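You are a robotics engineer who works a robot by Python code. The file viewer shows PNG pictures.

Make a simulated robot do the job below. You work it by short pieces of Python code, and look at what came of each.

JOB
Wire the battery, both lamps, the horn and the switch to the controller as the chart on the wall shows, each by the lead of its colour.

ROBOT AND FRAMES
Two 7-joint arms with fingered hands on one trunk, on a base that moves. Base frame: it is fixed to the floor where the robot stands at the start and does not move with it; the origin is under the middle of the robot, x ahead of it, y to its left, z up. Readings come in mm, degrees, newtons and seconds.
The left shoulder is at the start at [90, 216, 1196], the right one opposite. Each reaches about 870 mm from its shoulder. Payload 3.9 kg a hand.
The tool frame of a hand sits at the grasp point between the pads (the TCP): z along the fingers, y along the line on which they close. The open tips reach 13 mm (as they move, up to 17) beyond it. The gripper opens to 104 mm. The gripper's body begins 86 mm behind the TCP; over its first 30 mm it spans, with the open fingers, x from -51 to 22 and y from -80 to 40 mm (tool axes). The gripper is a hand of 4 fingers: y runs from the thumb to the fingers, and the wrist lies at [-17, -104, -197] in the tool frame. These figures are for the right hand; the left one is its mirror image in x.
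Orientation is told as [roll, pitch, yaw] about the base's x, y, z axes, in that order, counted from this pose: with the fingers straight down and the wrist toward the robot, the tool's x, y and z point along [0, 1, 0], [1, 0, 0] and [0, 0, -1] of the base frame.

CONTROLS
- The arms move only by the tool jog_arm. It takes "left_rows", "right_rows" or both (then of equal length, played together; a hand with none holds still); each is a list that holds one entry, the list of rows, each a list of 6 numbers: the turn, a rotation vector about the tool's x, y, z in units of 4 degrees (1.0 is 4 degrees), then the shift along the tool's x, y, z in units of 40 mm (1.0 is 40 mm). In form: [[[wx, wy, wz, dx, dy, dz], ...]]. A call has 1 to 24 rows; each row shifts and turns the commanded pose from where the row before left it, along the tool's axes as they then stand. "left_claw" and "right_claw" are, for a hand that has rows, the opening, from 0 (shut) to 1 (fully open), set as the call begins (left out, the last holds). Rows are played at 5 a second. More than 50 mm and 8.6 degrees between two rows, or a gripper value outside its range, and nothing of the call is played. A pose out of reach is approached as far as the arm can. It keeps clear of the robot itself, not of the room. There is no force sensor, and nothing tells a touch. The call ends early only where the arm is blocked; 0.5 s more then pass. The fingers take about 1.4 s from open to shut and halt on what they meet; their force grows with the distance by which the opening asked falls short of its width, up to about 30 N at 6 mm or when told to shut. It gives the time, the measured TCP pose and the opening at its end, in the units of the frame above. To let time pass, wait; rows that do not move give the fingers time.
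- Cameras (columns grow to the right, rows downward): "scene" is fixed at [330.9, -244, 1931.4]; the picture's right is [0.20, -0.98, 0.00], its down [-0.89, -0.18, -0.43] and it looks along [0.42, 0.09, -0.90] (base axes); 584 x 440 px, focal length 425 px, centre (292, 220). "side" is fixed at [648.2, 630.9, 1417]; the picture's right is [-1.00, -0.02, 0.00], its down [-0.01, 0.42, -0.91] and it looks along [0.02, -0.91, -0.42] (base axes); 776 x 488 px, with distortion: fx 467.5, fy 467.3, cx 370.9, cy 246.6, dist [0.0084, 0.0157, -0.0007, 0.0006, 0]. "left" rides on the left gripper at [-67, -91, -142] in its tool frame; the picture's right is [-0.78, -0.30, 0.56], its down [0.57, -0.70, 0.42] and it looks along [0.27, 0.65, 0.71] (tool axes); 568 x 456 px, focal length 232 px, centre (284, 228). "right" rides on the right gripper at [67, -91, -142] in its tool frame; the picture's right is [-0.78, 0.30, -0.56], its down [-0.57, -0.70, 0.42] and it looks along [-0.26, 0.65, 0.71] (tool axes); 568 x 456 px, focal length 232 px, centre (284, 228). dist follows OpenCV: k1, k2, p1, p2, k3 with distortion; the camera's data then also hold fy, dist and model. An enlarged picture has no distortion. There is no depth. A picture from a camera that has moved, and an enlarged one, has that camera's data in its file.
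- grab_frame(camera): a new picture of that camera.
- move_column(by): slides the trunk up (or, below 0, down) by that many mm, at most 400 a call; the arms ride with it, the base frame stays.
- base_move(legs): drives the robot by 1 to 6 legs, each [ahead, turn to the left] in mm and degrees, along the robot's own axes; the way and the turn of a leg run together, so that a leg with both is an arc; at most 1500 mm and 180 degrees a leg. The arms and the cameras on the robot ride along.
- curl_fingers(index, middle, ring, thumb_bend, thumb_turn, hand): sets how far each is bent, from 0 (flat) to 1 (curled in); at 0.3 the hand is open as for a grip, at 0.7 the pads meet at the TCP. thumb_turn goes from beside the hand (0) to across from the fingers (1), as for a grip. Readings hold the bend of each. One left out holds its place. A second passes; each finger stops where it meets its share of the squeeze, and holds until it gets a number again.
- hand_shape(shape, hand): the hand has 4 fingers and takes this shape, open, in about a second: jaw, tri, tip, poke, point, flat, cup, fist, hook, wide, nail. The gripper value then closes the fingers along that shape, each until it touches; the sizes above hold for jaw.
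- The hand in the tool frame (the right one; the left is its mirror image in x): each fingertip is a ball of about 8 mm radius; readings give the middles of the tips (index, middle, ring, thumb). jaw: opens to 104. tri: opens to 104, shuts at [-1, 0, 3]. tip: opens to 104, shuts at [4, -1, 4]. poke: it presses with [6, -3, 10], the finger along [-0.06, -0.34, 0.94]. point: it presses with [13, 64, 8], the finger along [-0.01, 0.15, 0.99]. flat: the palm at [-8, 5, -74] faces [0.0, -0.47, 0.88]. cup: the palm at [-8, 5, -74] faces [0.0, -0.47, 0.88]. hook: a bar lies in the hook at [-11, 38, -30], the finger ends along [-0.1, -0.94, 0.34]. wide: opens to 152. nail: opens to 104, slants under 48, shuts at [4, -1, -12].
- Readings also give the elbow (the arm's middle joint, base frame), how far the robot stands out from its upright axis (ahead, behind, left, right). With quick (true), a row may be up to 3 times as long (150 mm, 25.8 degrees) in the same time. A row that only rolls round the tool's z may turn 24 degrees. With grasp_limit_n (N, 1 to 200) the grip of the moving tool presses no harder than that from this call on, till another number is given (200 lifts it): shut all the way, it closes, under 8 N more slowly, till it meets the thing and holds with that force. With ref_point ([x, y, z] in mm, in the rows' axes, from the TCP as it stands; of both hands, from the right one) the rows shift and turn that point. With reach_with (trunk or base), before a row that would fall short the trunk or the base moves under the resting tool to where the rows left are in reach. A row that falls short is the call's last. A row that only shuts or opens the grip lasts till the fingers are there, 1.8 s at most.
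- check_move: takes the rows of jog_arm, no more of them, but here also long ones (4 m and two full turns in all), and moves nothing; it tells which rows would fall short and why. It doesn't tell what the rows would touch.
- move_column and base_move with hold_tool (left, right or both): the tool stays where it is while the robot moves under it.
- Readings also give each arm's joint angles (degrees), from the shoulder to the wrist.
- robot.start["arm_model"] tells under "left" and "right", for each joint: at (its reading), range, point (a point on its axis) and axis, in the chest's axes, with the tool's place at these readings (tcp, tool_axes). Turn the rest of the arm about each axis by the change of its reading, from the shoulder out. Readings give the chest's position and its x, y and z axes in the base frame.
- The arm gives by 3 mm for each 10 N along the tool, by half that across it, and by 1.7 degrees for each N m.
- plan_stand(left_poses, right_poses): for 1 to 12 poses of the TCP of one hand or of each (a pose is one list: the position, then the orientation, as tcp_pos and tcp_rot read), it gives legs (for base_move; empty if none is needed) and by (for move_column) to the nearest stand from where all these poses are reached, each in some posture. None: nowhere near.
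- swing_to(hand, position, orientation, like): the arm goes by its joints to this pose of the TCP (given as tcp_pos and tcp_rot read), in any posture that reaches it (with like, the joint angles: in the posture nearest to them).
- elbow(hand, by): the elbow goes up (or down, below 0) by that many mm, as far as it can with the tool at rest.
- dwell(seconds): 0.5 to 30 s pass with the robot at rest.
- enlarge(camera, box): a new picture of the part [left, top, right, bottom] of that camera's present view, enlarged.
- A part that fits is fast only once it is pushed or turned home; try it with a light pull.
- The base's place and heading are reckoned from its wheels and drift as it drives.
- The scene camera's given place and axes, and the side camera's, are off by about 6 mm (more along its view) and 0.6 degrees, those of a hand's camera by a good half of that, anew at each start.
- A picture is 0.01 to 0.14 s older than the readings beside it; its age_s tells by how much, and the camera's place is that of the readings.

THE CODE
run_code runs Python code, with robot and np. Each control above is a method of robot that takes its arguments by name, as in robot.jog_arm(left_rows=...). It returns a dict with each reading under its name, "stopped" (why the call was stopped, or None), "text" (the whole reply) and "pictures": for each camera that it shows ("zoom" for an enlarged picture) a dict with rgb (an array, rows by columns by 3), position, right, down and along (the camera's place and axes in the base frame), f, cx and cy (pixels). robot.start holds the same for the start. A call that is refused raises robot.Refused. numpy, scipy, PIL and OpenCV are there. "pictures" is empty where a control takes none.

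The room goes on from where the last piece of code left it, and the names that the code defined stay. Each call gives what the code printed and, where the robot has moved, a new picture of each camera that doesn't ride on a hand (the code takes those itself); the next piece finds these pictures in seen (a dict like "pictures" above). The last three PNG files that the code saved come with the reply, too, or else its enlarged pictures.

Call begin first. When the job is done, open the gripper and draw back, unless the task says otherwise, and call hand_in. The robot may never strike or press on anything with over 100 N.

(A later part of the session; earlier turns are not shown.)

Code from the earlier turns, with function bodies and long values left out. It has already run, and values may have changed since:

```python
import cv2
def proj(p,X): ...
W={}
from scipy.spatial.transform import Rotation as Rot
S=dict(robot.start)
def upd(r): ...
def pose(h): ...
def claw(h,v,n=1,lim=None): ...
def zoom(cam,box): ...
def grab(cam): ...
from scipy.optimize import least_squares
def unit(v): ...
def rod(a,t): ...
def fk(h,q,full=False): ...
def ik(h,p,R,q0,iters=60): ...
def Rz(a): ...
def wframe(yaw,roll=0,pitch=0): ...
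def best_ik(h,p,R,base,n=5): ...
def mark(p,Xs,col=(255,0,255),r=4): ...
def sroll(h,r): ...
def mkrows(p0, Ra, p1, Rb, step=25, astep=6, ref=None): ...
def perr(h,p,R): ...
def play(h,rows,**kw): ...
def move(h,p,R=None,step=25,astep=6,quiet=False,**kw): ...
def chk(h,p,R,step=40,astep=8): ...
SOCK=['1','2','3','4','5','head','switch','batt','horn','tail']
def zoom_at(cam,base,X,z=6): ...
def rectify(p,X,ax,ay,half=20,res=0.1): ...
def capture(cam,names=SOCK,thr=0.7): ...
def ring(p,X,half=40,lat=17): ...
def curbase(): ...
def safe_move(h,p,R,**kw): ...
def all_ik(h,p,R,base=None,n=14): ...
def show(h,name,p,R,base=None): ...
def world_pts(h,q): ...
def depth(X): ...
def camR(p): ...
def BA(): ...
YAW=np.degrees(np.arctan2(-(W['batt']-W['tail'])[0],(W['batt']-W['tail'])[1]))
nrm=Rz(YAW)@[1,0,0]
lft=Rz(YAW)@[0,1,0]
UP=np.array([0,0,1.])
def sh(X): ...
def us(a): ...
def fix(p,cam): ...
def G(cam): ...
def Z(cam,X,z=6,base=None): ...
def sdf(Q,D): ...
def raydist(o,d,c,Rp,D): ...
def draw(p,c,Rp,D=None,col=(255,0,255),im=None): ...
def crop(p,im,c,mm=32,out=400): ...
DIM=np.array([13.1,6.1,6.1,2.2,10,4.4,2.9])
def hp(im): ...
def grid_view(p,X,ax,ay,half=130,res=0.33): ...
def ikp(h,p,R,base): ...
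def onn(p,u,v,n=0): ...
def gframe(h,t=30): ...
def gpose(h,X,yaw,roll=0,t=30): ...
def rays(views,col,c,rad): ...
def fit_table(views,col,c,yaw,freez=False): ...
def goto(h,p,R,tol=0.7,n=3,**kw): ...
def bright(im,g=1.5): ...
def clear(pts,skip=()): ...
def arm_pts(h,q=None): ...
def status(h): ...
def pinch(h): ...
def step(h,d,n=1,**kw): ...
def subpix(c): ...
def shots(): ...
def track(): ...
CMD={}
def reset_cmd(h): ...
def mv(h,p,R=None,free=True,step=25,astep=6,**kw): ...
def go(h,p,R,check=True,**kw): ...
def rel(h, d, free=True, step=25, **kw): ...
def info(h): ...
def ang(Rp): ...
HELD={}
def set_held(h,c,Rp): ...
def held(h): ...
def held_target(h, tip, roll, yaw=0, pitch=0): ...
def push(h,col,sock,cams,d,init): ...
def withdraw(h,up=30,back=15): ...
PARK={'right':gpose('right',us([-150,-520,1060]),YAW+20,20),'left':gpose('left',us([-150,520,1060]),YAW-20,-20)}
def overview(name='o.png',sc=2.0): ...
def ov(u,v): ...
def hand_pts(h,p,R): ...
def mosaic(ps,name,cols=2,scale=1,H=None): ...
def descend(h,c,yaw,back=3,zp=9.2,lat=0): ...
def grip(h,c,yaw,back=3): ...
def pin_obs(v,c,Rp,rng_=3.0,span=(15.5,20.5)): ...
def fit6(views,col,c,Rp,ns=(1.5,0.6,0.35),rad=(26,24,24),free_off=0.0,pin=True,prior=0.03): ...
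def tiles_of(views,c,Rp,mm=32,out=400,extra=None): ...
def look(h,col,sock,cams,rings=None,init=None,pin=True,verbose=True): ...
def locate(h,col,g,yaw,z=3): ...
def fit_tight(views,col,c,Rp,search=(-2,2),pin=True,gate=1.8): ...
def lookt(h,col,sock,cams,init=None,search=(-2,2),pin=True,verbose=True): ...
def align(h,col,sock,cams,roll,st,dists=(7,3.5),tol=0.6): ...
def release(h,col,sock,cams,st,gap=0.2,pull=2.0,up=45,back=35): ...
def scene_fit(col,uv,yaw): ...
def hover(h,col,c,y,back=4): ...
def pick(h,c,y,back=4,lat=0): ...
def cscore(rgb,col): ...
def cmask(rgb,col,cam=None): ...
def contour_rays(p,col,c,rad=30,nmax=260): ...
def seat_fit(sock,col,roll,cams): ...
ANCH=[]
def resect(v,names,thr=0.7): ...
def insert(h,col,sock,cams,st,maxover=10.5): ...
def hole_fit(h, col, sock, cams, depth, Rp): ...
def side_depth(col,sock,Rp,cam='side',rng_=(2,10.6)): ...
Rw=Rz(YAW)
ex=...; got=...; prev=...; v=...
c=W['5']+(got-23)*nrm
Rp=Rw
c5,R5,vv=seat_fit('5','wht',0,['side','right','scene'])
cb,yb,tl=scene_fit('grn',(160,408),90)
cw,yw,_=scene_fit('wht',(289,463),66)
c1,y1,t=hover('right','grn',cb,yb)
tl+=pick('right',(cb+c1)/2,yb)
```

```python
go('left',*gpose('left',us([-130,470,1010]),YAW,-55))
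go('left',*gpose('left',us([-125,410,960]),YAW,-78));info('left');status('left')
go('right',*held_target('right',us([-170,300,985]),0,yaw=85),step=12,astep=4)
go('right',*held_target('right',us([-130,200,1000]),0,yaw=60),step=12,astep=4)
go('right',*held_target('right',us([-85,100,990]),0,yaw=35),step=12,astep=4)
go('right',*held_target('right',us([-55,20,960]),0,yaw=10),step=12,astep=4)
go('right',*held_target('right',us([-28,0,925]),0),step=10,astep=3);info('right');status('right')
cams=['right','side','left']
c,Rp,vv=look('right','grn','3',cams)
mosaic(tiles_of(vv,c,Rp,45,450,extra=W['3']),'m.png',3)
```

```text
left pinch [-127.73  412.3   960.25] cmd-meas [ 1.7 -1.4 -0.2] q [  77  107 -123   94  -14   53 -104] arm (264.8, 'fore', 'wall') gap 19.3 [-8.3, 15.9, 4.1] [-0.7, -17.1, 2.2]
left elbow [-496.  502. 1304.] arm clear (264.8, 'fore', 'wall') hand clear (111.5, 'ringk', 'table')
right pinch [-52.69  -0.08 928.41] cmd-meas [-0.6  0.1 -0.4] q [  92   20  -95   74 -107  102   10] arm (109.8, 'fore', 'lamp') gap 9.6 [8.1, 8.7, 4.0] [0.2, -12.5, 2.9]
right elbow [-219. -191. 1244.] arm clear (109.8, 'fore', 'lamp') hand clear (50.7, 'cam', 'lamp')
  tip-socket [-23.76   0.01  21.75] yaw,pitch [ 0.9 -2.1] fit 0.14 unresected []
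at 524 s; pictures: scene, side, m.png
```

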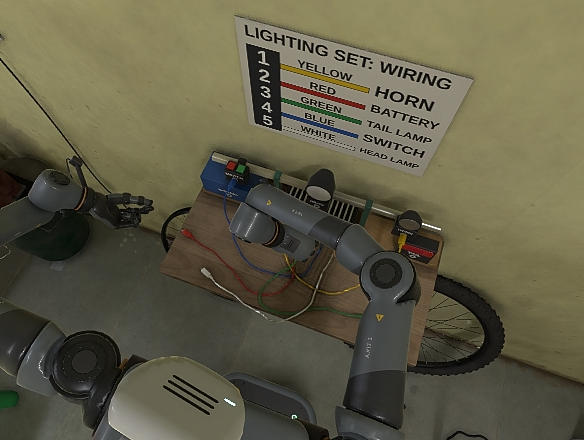

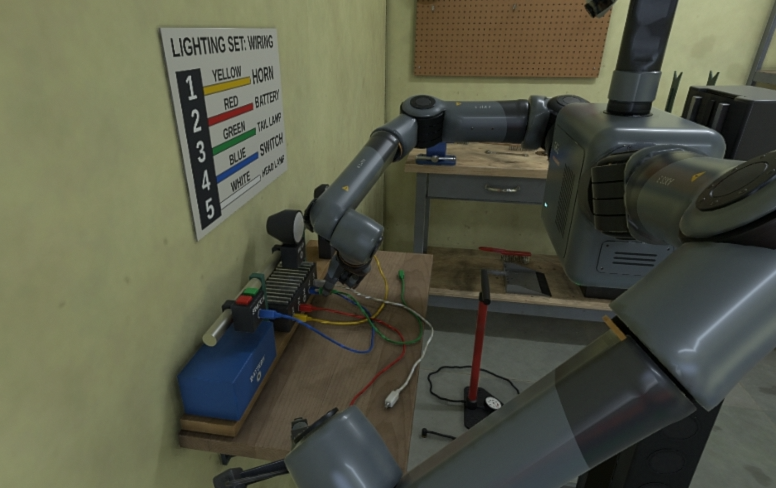

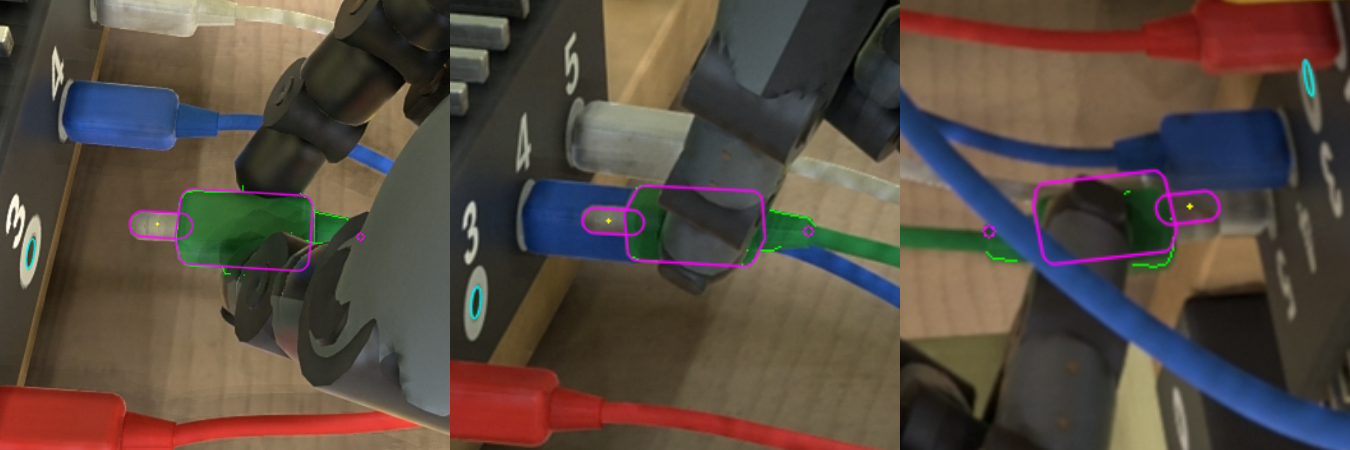

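```python
cams=['right','side'];ANCH[:]=['4']
c,Rp,vv=lookt('right','grn','3',cams,init=(c,Rp));set_held('right',c,Rp)
go('right',*held_target('right',W['3']-12*nrm+12*UP,0),step=5,astep=2)
go('right',*held_target('right',W['3']-11*nrm,0),step=4,astep=2,free=False)
c,Rp,vv=lookt('right','grn','3',cams)
assert np.linalg.norm(c-held('right')[0])<3 and np.abs(ang(Rp)).max()<4
c,Rp,vv=align('right','grn','3',cams,0,(c,Rp))
mosaic(tiles_of(vv,c,Rp,40,500,extra=W['3']),'m.png',3)
```

```text
tip-socket [-23.85   1.38  23.07] yaw,pitch [ 1.6 -1.1] n [222, 146] unresected []
  tip-socket [-10.79   0.2    0.34] yaw,pitch [2.7 1.1] n [229, 145] unresected []
  tip-socket [-7.42  1.81 -1.15] yaw,pitch [ 2.3 -0.2] n [230, 142] unresected []
  tip-socket [-4.16 -1.83  0.01] yaw,pitch [ 0.9 -1.1] n [215, 147] unresected []
  tip-socket [-3.86  1.49  0.04] yaw,pitch [ 2.2 -0.6] n [230, 143] unresected []
  tip-socket [-1.97 -2.03  0.7 ] yaw,pitch [-1.6 -0.7] n [218, 143] unresected []
  tip-socket [-3.62 -0.15  0.  ] yaw,pitch [-1.8 -1. ] n [218, 136] unresected []
right pinch [-31.72   0.98 905.43] cmd-meas [-1.5  0.2 -0.4] q [  90   15  -96   64 -108  100    8] arm (88.1, 'fore', 'lamp') gap 9.8 [8.1, 8.7, 4.0] [0.4, -13.5, 1.7]
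clearance when home (22.5, 'thumb', 'ctrl')
every row is in reach
at 530 s; pictures: scene, side, m.png
```

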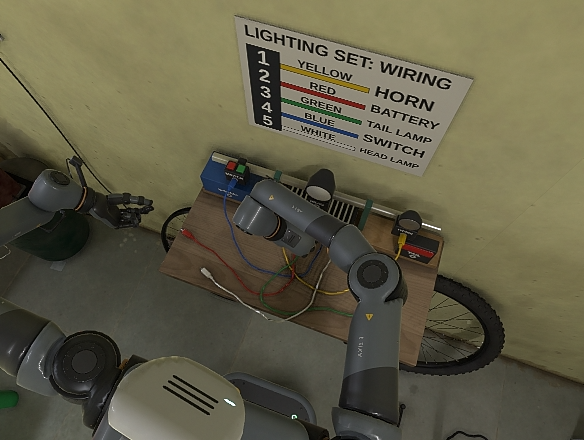

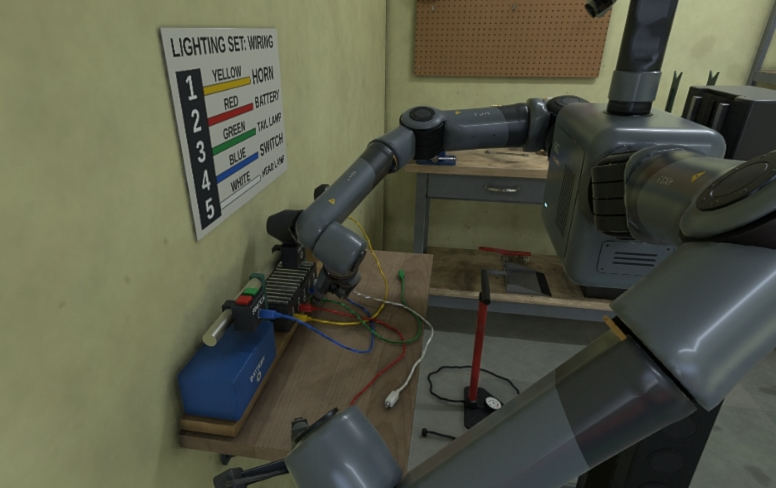

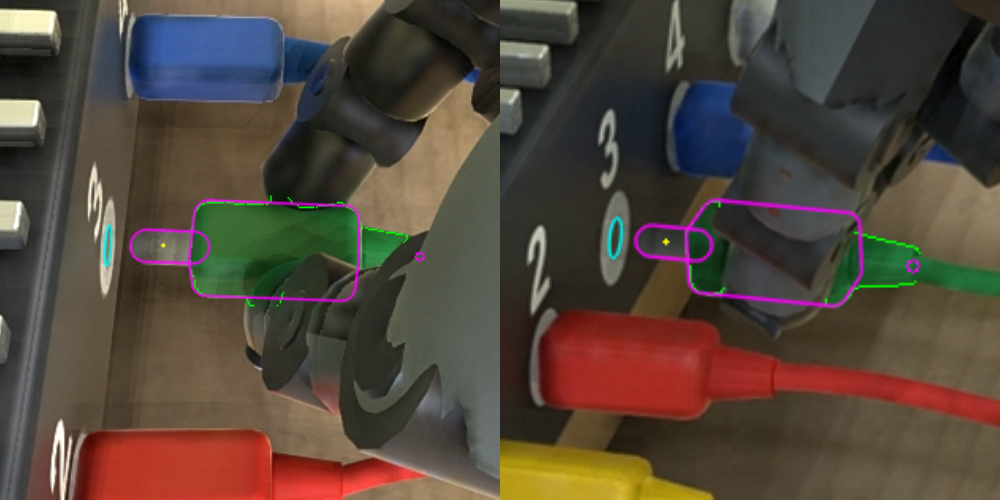

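```python
c,Rp,vv,ok=insert('right','grn','3',cams,(c,Rp));print(ok)
tl=tiles_of(vv,c,Rp,36,400,extra=W['3'])
if ok:
    c,Rp,vv=release('right','grn','3',cams,(c,Rp),gap=0.16);tl+=tiles_of(vv,c,Rp,36,400,extra=W['3'])
mosaic(tl,'m.png',4)
```

```text
cmd   2.0 seen  0.58 [0.4 0.6] [-0.1 -1.3] lag [ 0.2  1.1 -2.5] gap 9.6
   cmd   4.5 seen  1.83 [0.4 0.4] [ 1.6 -1.6] lag [ 0.5  1.  -0.9] gap 9.2
   cmd   7.0 seen  2.80 [0.5 0.4] [ 3.7 -2.7] lag [ 0.9  2.5 -2.3] gap 7.6
   cmd   9.5 seen  3.95 [0.3 0.3] [ 3.8 -1.2] lag [ 2.   2.9 -2.6] gap 7.4
   cmd  12.0 seen  5.08 [0.5 0.4] [ 2.2 -1.3] lag [ 4.2  2.2 -2.5] gap 7.3
   cmd  14.5 seen  7.74 [1.2 0.8] [2.4 0.2] lag [ 4.3  3.1 -0.7] gap 7.3
   cmd  16.0 seen  9.31 [0.8 0.1] [ 1.8 -0.5] lag [ 4.4  2.2 -1.2] gap 7.3
   cmd  17.5 seen 10.30 [-0.  -0.5] [ 0.7 -1.6] lag [ 4.1  2.3 -2.3] gap 7.3
   cmd  19.0 seen 10.40 [ 0.6 -0.1] [ 1.7 -0.9] lag [ 5.3  2.4 -2.3] gap 7.3
True
  tip-socket [11.44  1.5   0.66] yaw,pitch [3.7 3.2] n [162, 116] unresected []
   pulled, lag [-0.9  0.9 -0.2]
right pinch [-55.2    5.44 950.33] cmd-meas [-0.8 -1.5  0.1] q [  96   19  -97   73 -101  102   12] arm (113.0, 'fore', 'lamp') gap 15.8 [7.7, 15.6, 4.8] [0.2, -16.5, 2.5]
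  tip-socket [8.89 1.51 1.47] yaw,pitch [-1.2  0.1] n [263, 209] unresected []
at 543 s; pictures: scene, side, m.png
```

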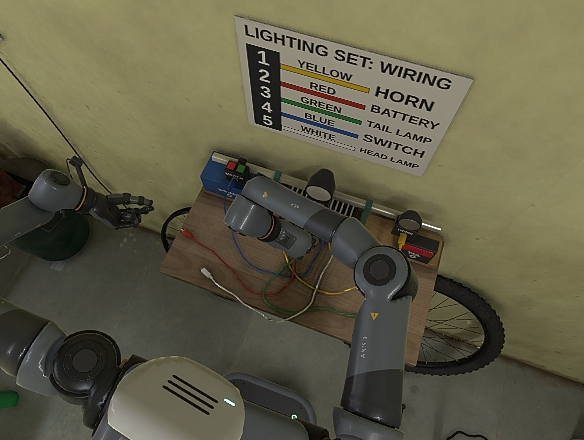

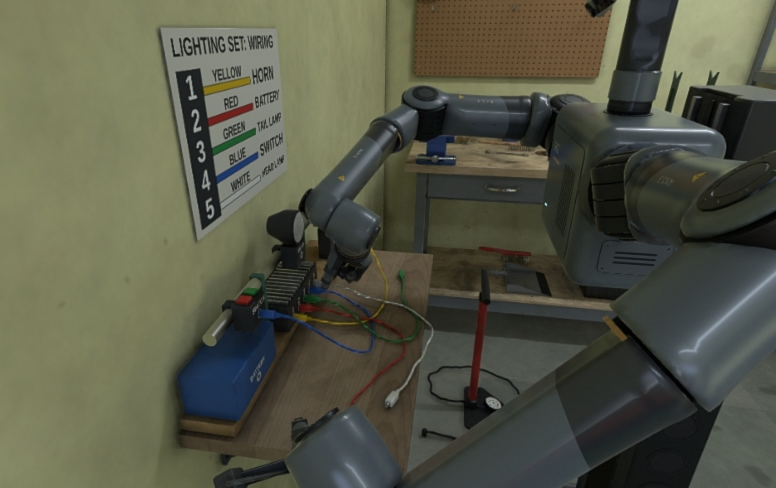

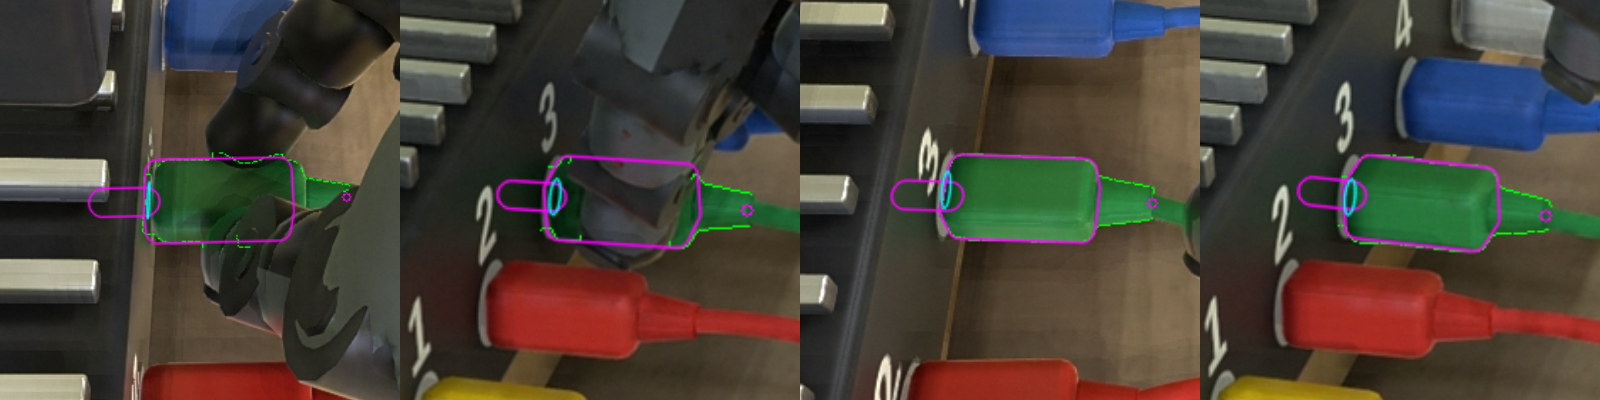

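```python
ANCH[:]=[]
go('right',*gpose('right',us([-150,-60,1060]),YAW+25,0));claw('right',0.2,2)
go('right',*gpose('right',us([-170,-200,1080]),YAW+30,10))
overview()
v=Z('scene',cw);cb,yb,e=fit_table([v],'wht',cw,yw);print(sh(cb),yb-YAW,e);tl=tiles_of([v],cb,Rz(yb),40)
go('right',*gpose('right',us([-200,130,1050]),YAW+60))
c1,y1,t=hover('right','wht',cb,yb);tl+=t
mosaic(tl,'m.png',4)
```

```text
[-218.01  225.82  866.6 ] 69.24681279389759 0.45520563820171445
clearance at grasp (182.4, 'pip', 'board')
right pinch [-219.47  220.98  902.51] cmd-meas [ 0.   0.7 -0.4] q [ 103    1  -98   92 -122   79  -10] arm (186.3, 'fore', 'table') gap 19.1 [8.0, 16.8, 5.1] [0.1, -18.8, 2.8]
own [-217.57  225.93  866.61] 69.4 2.83
at 553 s; pictures: scene, side, o.png, m.png
```

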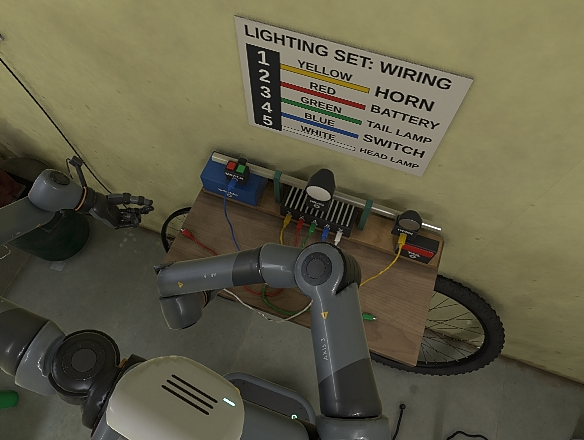

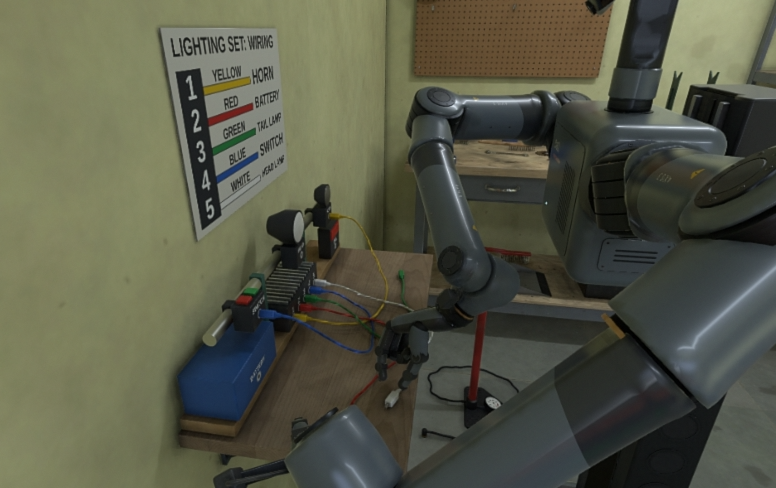

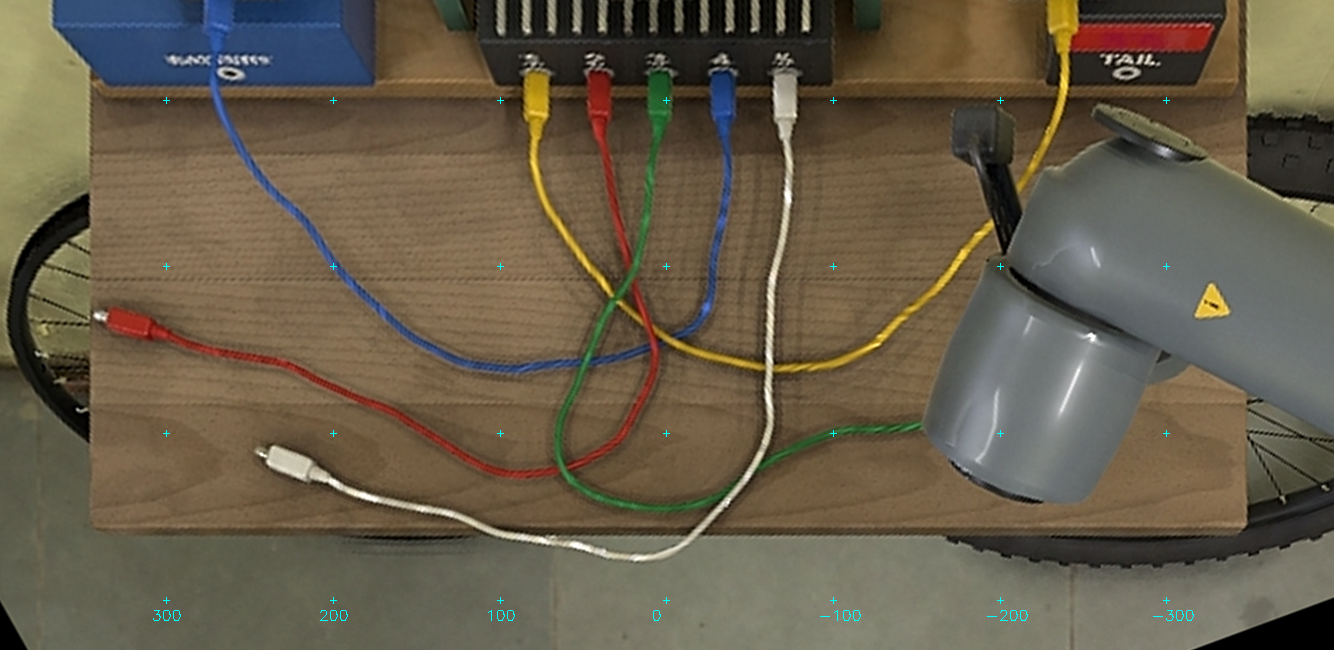

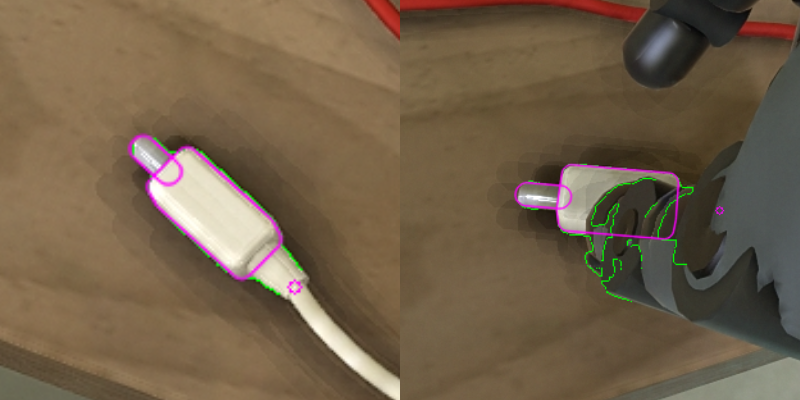

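```python
tl=pick('right',(cb+c1)/2,yb)
assert 6<S['right_finger_gap']<13
go('right',*held_target('right',us([-185,215,965]),5,yaw=55),step=12,astep=4)
go('right',*held_target('right',us([-115,100,1010]),15,yaw=25),step=12,astep=4)
go('right',*held_target('right',W['head']-22*nrm,20),step=10,astep=3);info('right');status('right')
c,Rp=held('right');vv=[]
for cam,z in [('right',3),('side',6),('left',6)]:
    v=Z(cam,c+14*nrm,z)
    if cam!='side': v['res']=resect(v,['head']);print(v['res'])
    vv.append(v)
mosaic(tl+tiles_of(vv,c,Rp,40,450,extra=W['head']),'m.png',4)
```

```text
right pinch [-219.36  223.63  870.42] cmd-meas [ 0.2 -1.5 -0.6] q [  96   -1  -99   89 -128   80  -11] arm (157.5, 'fore', 'table') gap 20.0 [8.2, 18.0, 4.0] [0.1, -18.8, 2.8]
right pinch [-220.51  224.48  871.32] cmd-meas [ 1.3 -2.3 -1.5] q [  96   -1  -98   89 -128   80  -11] arm (158.3, 'fore', 'table') gap 4.8 [6.7, 7.8, 4.3] [-0.8, -12.9, 2.5]
right pinch [-219.45  223.61  894.72] cmd-meas [ 0.1 -1.1  0.1] q [  99    1  -96   91 -126   82  -12] arm (180.6, 'fore', 'table') gap 5.5 [7.0, 8.5, 3.9] [0.0, -13.1, 3.2]
Traceback (most recent call last):
  File "code84", line 3, in <module>
    assert 6<S['right_finger_gap']<13
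           ^^^^^^^^^^^^^^^^^^^^^^^^^^
AssertionError
at 561 s; pictures: scene, side, 1834_zoom.png
```

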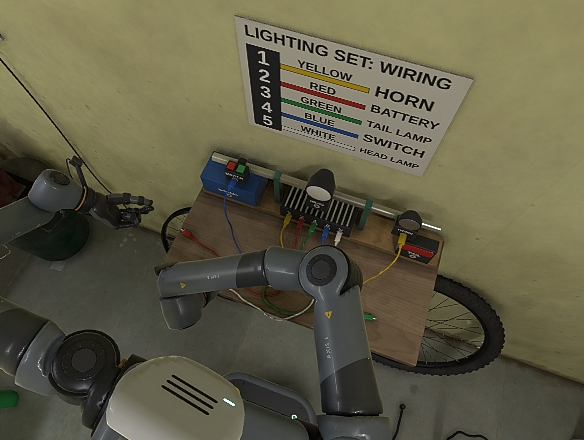

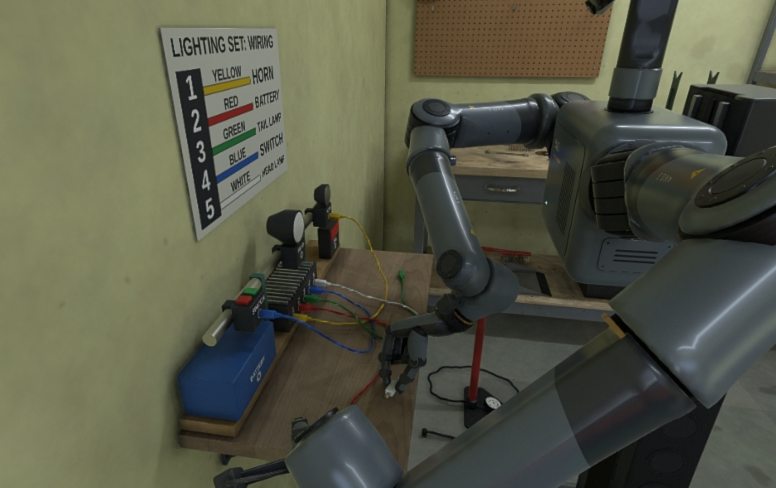

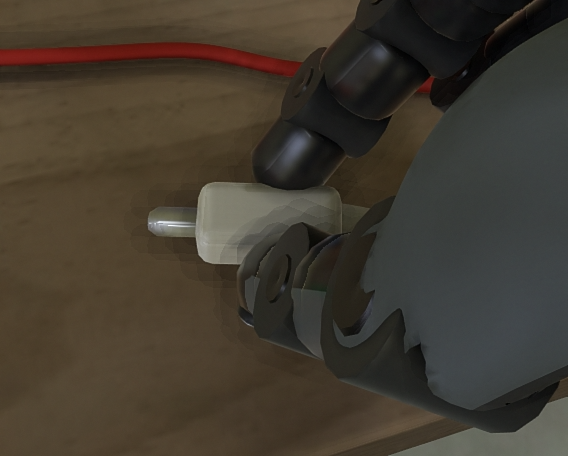

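```python
c,Rp=held('right');vv=[Z('side',c,6),Z('left',c,6),Z('right',c,4)]
mosaic([crop(v,bright(v['rgb'],1.3),c,30,450) for v in vv if v is not None],'m.png',3)
```

```text
at 561 s; pictures: m.png
```

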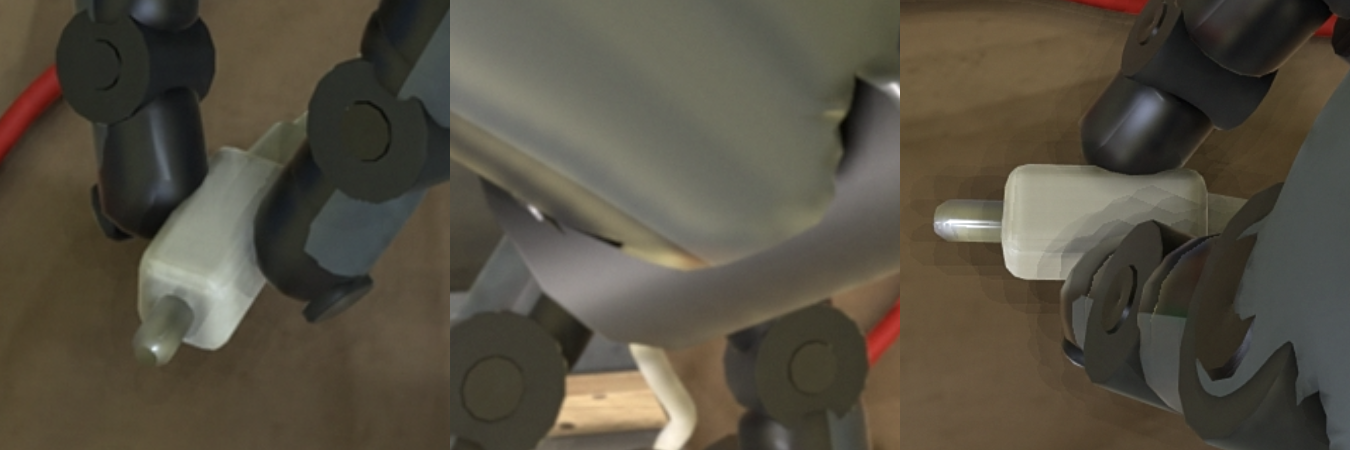

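```python
cg_,Gf=gframe('right');HELD['right']=(cg_+Gf@[4.5,-0.5,3.0],Gf@np.diag([1,-1,-1.]))
go('right',*held_target('right',us([-185,215,965]),5,yaw=55),step=12,astep=4)
go('right',*held_target('right',us([-115,100,1010]),15,yaw=25),step=12,astep=4)
go('right',*held_target('right',W['head']-18*nrm,20),step=10,astep=3);info('right');status('right')
def views3(h,sock,cams):
    c,Rp=held(h);vv=[]
    for cam in cams:
        v=Z(cam,c+18*nrm,3 if cam==h else 6)
        if cam in('left','right'): v['res']=resect(v,[sock]);print(cam,v['res'])
        vv.append(v)
    return vv
vv=views3('right','head',['right','side','left']);c,Rp=held('right')
ms=[crop(v,np.dstack([cmask(v['rgb'],'wht',v['cam'])*255]*3),c+Rp@[4,0,0],38,500) for v in vv]
mosaic(tiles_of(vv,c,Rp,38,500,extra=W['head'])+ms,'m.png',3)
```

```text
right pinch [ -45.44   -1.58 1005.01] cmd-meas [-0.   0.1  1.4] q [  91   38  -83   90 -102   93    9] arm (123.6, 'fore', 'lamp') gap 5.4 [8.2, 9.2, 4.9] [-0.1, -12.5, 3.2]
right elbow [-229. -279. 1276.] arm clear (123.6, 'fore', 'lamp') hand clear (50.7, 'thumb', 'lamp')
right [ 1.75 -0.29  0.43]
left [ 0.04 -0.03  0.27]
at 569 s; pictures: scene, side, m.png
```

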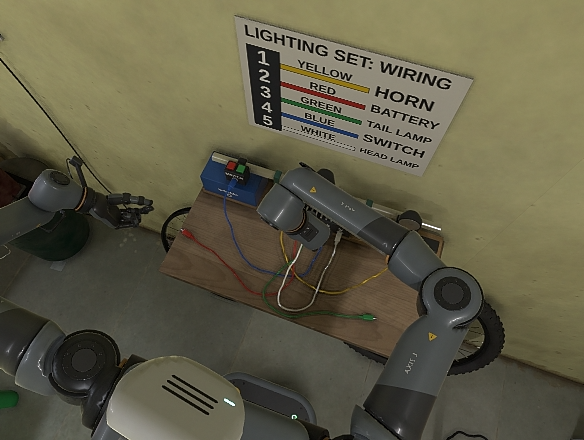

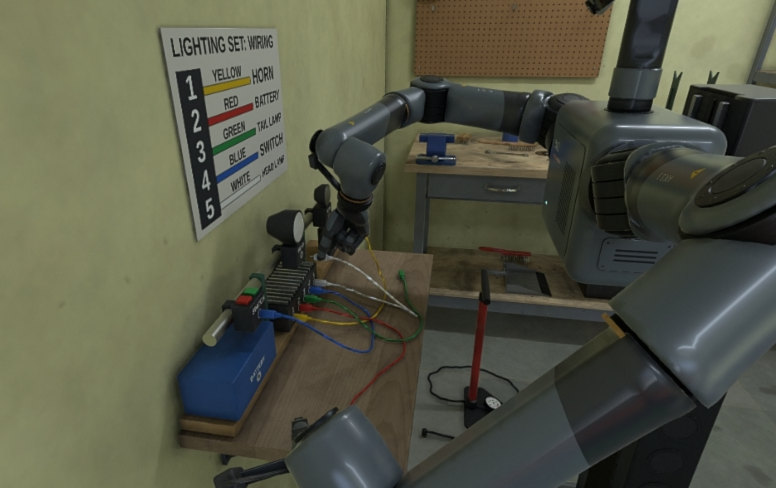

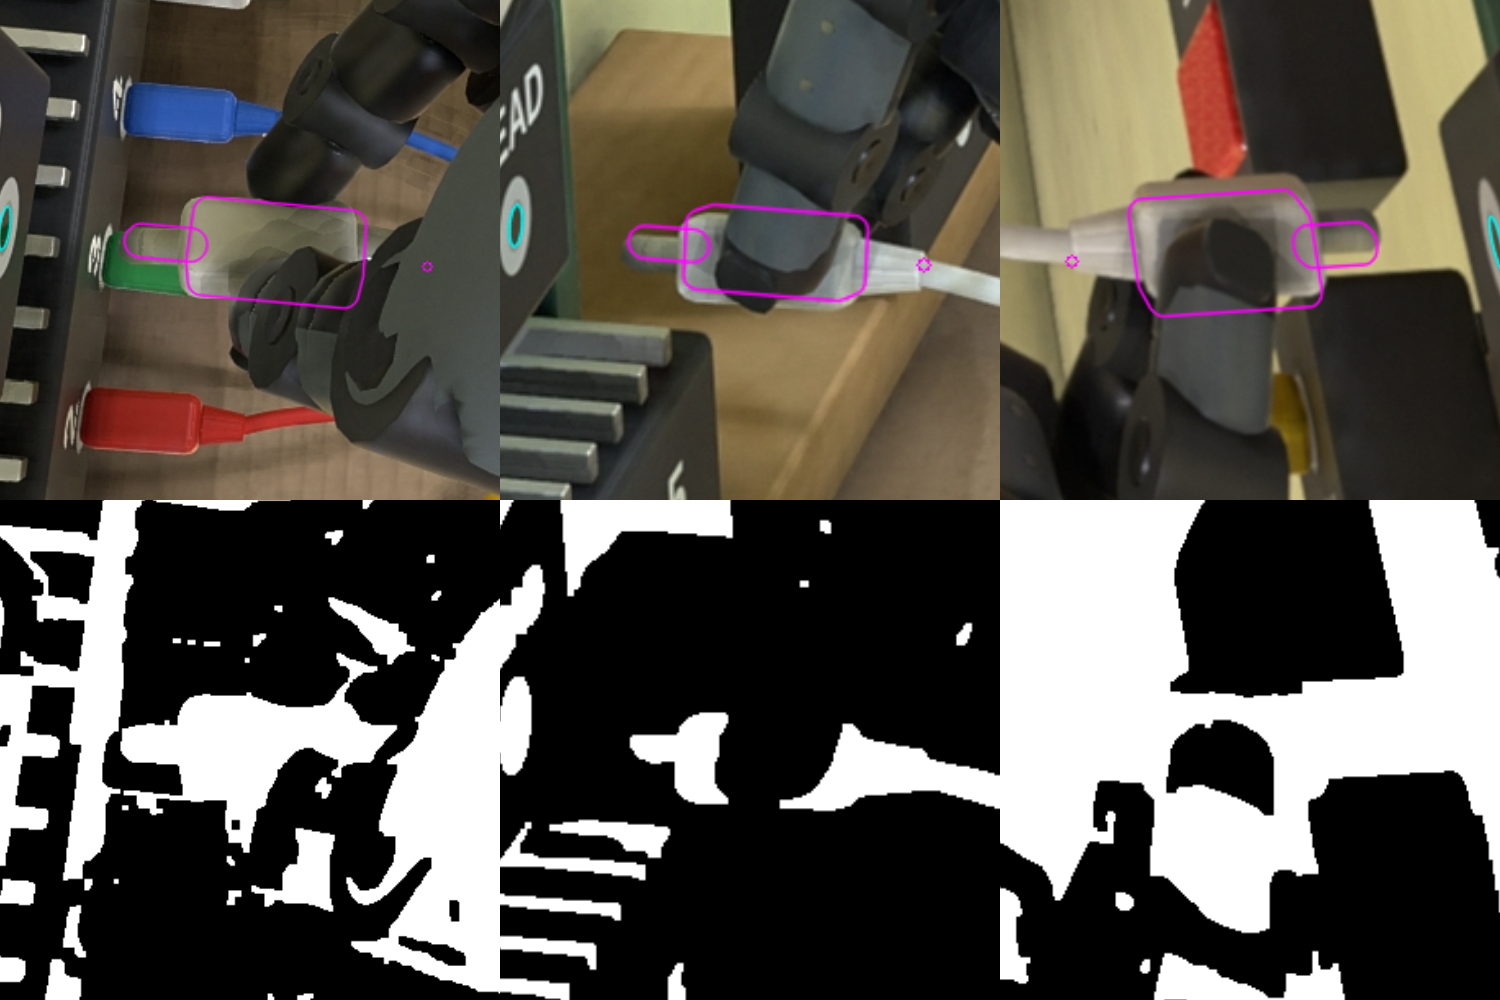

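```python
ANGP=[0.3]
def fit_tight(views,col,c,Rp,search=(-2,2),pin=True,gate=1.8):
    c=np.array(c,float)
    for v in views: v['keepgrey']=True
    rs=[contour_rays(v,col,c+np.mean(search)*nrm,32,320) for v in views];use=[i for i,r in enumerate(rs) if r];rs=[rs[i] for i in use]
    o=np.vstack([r[0] for r in rs]);d=np.vstack([r[1] for r in rs]);px=np.vstack([r[2] for r in rs]);vi=np.concatenate([[i]*len(r[0]) for i,r in zip(use,rs)])
    mov=np.array([(1.2 if v['res'] is None else 0.3) if 'res' in v else 0.1 for v in views])
    ds=np.arange(search[0],search[1]+0.01,0.5)
    sc_=[np.exp(-(raydist(o,d,c+t*nrm,Rp,DIM)[0]/0.9)**2).sum() for t in ds];c=c+ds[int(np.argmax(sc_))]*nrm
    off=np.zeros((len(views),3))
    for fs,g in[(0.8,gate),(0.35,1.2)]:
        e0,Q=raydist(o+off[vi],d,c,Rp,DIM);k_=(np.abs(e0)<g)&(Q[:,0]>-23.5)
        pins=[]
        if pin:
            for i,v in enumerate(views):
                po=pin_obs(v,c-off[i],Rp,1.5)
                if po and po[3]>0.003: pins.append((i,)+po)
        def f(x):
            of=x[6:].reshape(-1,3)*mov[:,None];cc=c+x[:3];Rn=Rot.from_rotvec(np.radians(x[3:6])).as_matrix()@Rp
            e=raydist(o[k_]+of[vi[k_]],d[k_],cc,Rn,DIM)[0];e=np.sign(e)*fs*np.sqrt(np.log1p((e/fs)**2))*np.where(e<0,0.7,1)
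            pe=np.array([(Y+of[i]-cc-m*Rn[:,0])@b for i,Y,b,m,_ in pins]);pe=4*np.sign(pe)*0.5*np.sqrt(np.log1p((pe/0.5)**2))
            return np.r_[e,x[6:]*0.5,x[3:6]*ANGP[0],(x[3:6]@nrm)*0.7,x[:3]*0.3,pe]
        s=least_squares(f,np.zeros(6+3*len(views)),x_scale=[1,1,1,4,4,4]+[1]*3*len(views),max_nfev=25)
        c=c+s.x[:3];Rp=Rot.from_rotvec(np.radians(s.x[3:6])).as_matrix()@Rp;off=s.x[6:].reshape(-1,3)*mov[:,None]
    for i,v in enumerate(views): v['off']=off[i];v['pts']=px[k_&(vi==i)]
    return c,Rp,[int((k_&(vi==i)).sum()) for i in range(len(views))]
c,Rp=held('right');c=c-1.6*UP+0.7*nrm
for i in range(2): c,Rp,n=fit_tight(vv[:2],'wht',c,Rp,(-1,1));print(sh(c+23*Rp[:,0])-sh(W['head']),ang(Rp),n)
tl=tiles_of(vv,c,Rp,30,450,extra=W['head'])
assert np.abs(ang(Rp)).max()<5
set_held('right',c,Rp);ANGP[0]=10
go('right',*held_target('right',W['head']-9*nrm,20),step=4,astep=2)
vv=views3('right','head',['right','side','left']);c,Rp,n=fit_tight(vv[:2],'wht',*held('right'));print(sh(c+23*Rp[:,0])-sh(W['head']),ang(Rp),n)
mosaic(tl+tiles_of(vv,c,Rp,30,450,extra=W['head']),'m.png',3)
```

```text
[-16.4    0.99  -2.31] [4.19 1.61] [98, 183]
[-16.36   1.    -2.32] [4.49 1.73] [106, 181]
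right [ 0.51 -1.33  0.19]
left [ 0.   -0.03  0.29]
[-9.13  2.31  0.71] [ 0.01 -0.02] [86, 192]
at 570 s; pictures: scene, side, m.png
```

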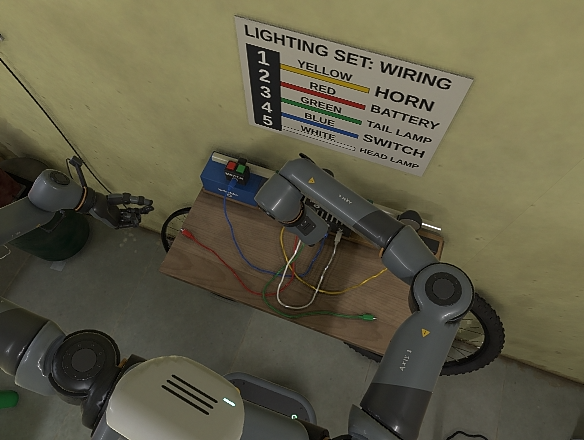

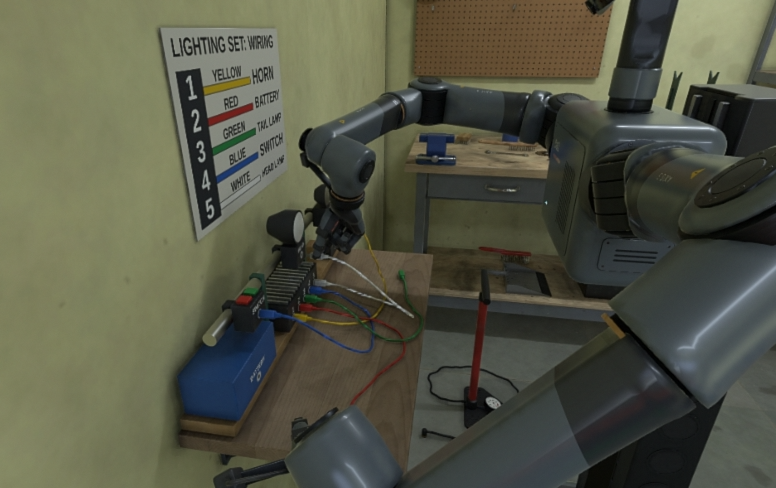

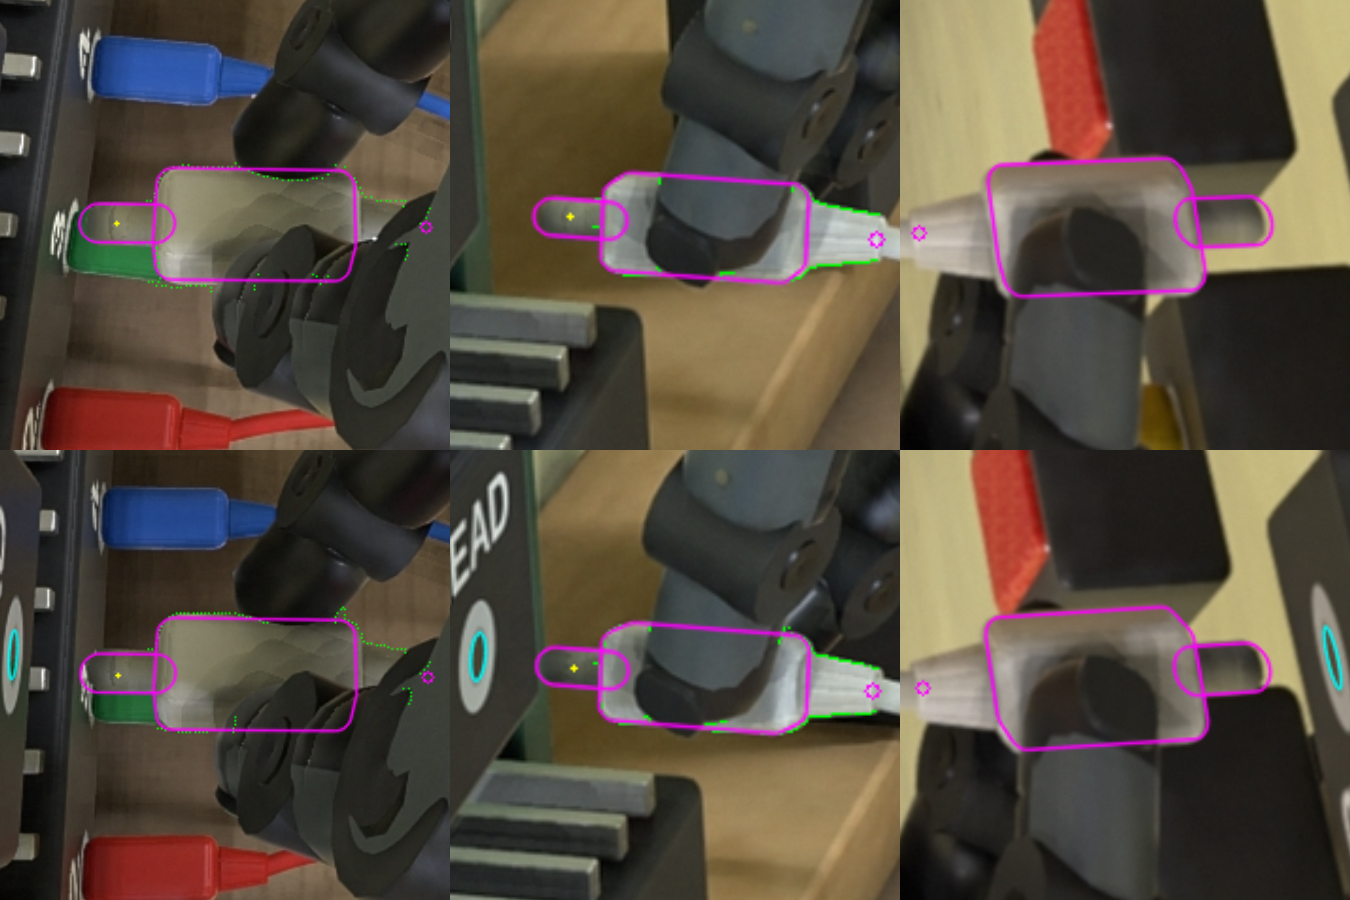

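```python
RINGS=[SOCK]
def lookt(h,col,sock,cams,init=None,search=(-2,2),pin=True,verbose=True):
    c,Rp=held(h) if init is None else init;vv=[]
    for cam in cams:
        v=Z(cam,c+15*nrm,3 if cam==h else (6 if cam in('side','scene') else 5))
        if v is None: continue
        if cam in('left','right'): v['res']=resect(v,RINGS[0])
        vv.append(v)
    c,Rp,n=fit_tight(vv,col,c,Rp,search,pin)
    if verbose: print('  tip-socket',sh(c+23*Rp[:,0])-sh(W[sock]),'yaw,pitch',ang(Rp).round(1),'n',n,'unresected',[v['cam'] for v in vv if 'res' in v and v['res'] is None])
    return c,Rp,vv
def fine(h,col,sock,cams,st,dist=3.8,tol=0.7,gain=0.65):
    c,Rp=st
    for i in range(6):
        e=sh(c+23*Rp[:,0])-sh(W[sock]);set_held(h,c,Rp)
        if i>0 and np.hypot(e[1],e[2])<tol: break
        if np.hypot(e[1],e[2])>3.5: print('too far off');break
        rel(h,[-dist-e[0],-gain*e[1],-gain*e[2]],free=False,step=3);c,Rp,vv=lookt(h,col,sock,cams)
    set_held(h,c,Rp);p,R=CMD[h][:2];print('clearance when home',clear(hand_pts(h,p+(dist+14)*nrm,R)))
    print(robot.check_move(**{h+'_rows':[mkrows(p,R,p+26*nrm,R,5)]})['text'].split('\n')[0])
    return c,Rp,vv
RINGS[0]=['head'];cams=['right','side']
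c,Rp,vv=fine('right','wht','head',cams,(c,Rp))
v=Z('left',c+15*nrm,6);resect(v,['head'])
mosaic(tiles_of(vv+[v],c,Rp,28,450,extra=W['head']),'m.png',3)
```

```text
tip-socket [-3.13  1.17  0.39] yaw,pitch [ 0.1 -0. ] n [88, 148] unresected []
  tip-socket [-4.39  0.31  0.92] yaw,pitch [ 0.1 -0. ] n [83, 144] unresected []
  tip-socket [-3.88 -0.26  0.52] yaw,pitch [ 0.1 -0. ] n [85, 142] unresected []
clearance when home (17.0, 'thumb', 'lamp')
every row is in reach
at 573 s; pictures: scene, side, m.png
```

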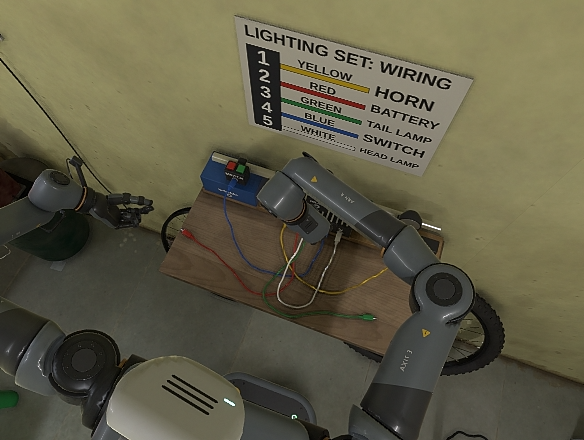

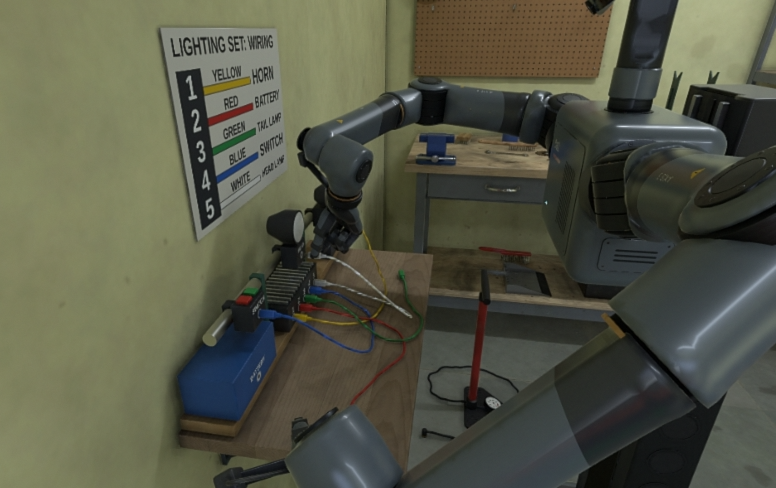

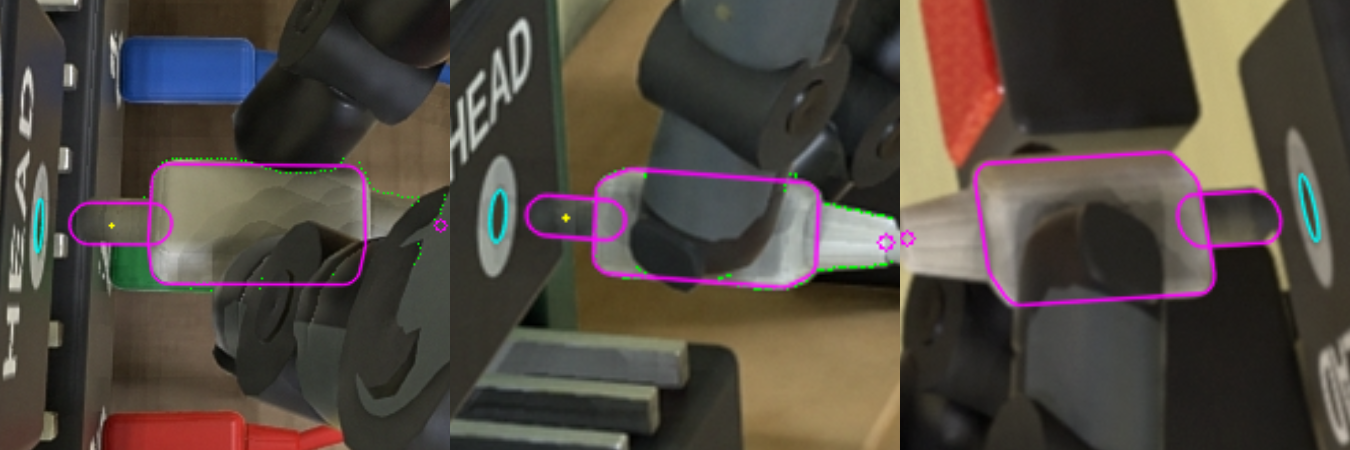

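```python
def insert_t(h,sock,st,cam='side',maxover=11):
    c,Rp=st;base=G(cam);Xb=c-18*Rp[:,0];ref=Z(cam,c,6,base);u,v=proj(ref,Xb).astype(int);s=ref['f']/((Xb-ref['position'])@ref['along']);w=int(7*s);hh=int(5*s)
    t=ref['rgb'][v-hh:v+hh,u-w:u+w];J=proj(ref,Xb+nrm)-proj(ref,Xb);pp=np.array([-J[1],J[0]])/np.linalg.norm(J)
    e=sh(c+23*Rp[:,0])-sh(W[sock]);d0=got=ex=e[0];ok=False;F=CMD[h][1]@gframe(h)[1];th=-F[:,1]*(1 if h=='right' else -1)
    for i in range(14):
        d=(2.0-ex) if i==0 else (2.5 if got<7 else 1.5)
        cor=-0.6*e[1:] if i==0 else (0.6*np.array([th@lft,th@UP]) if i in(2,3) else np.zeros(2))
        r=rel(h,[d,cor[0],cor[1]],free=False,step=1.5);ex+=d;prev=got
        cur=Z(cam,c,6,base);R_=int(18*s);sub=cur['rgb'][v-hh-int(4*s):v+hh+int(4*s),u-w-R_:u+w+R_]
        pk,sc_=subpix(cv2.matchTemplate(sub,t,cv2.TM_CCOEFF_NORMED));dp=pk-[R_,int(4*s)];got=d0+dp@J/(J@J)
        print(f'   cmd {ex:5.1f} seen {got:5.2f} across {dp@pp/s:4.1f} match {sc_:.2f} lag',(sh(CMD[h][0])-sh(pose(h)[0])).round(1),'gap',S[h+'_finger_gap'])
        if r.get('stopped') or sc_<0.5: break
        if prev>8.7 and got>8.7 and got-prev<0.35 and ex-got>7: ok=True;break
        if ex-got>maxover or (got<1.0 and ex-got>4): break
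    return W[sock]+(got-23)*nrm,Rp,ok
c,Rp,ok=insert_t('right','head',(c,Rp));print(ok)
vv=[Z('right',c+12*nrm,3),Z('side',c+12*nrm,6),Z('left',c+12*nrm,6)]
mosaic([crop(v,bright(v['rgb'],1.4),c+6*nrm,28,450) for v in vv],'m.png',3)
```

```text
cmd   2.0 seen  2.11 across -0.2 match 0.98 lag [-0.1 -1.9 -0.7] gap 5.2
   cmd   4.5 seen  2.70 across  1.3 match 0.96 lag [ 0.7 -0.2 -0.8] gap 5.1
   cmd   7.0 seen  3.14 across  1.4 match 0.96 lag [ 1.4  0.9 -0.9] gap 3.6
   cmd   9.5 seen  4.37 across  2.0 match 0.94 lag [ 2.7  0.8 -1.6] gap 3.6
   cmd  12.0 seen  5.62 across  2.0 match 0.93 lag [ 3.5 -0.2 -2.1] gap 3.6
   cmd  14.5 seen  7.98 across  2.3 match 0.91 lag [ 5.1  0.5 -3.8] gap 3.6
   cmd  16.0 seen  8.52 across  2.5 match 0.91 lag [ 6.1  0.6 -4. ] gap 3.6
   cmd  17.5 seen  4.67 across  3.0 match 0.58 lag [ 4.9  1.  -2.6] gap 3.6
False
at 578 s; pictures: scene, side, m.png
```

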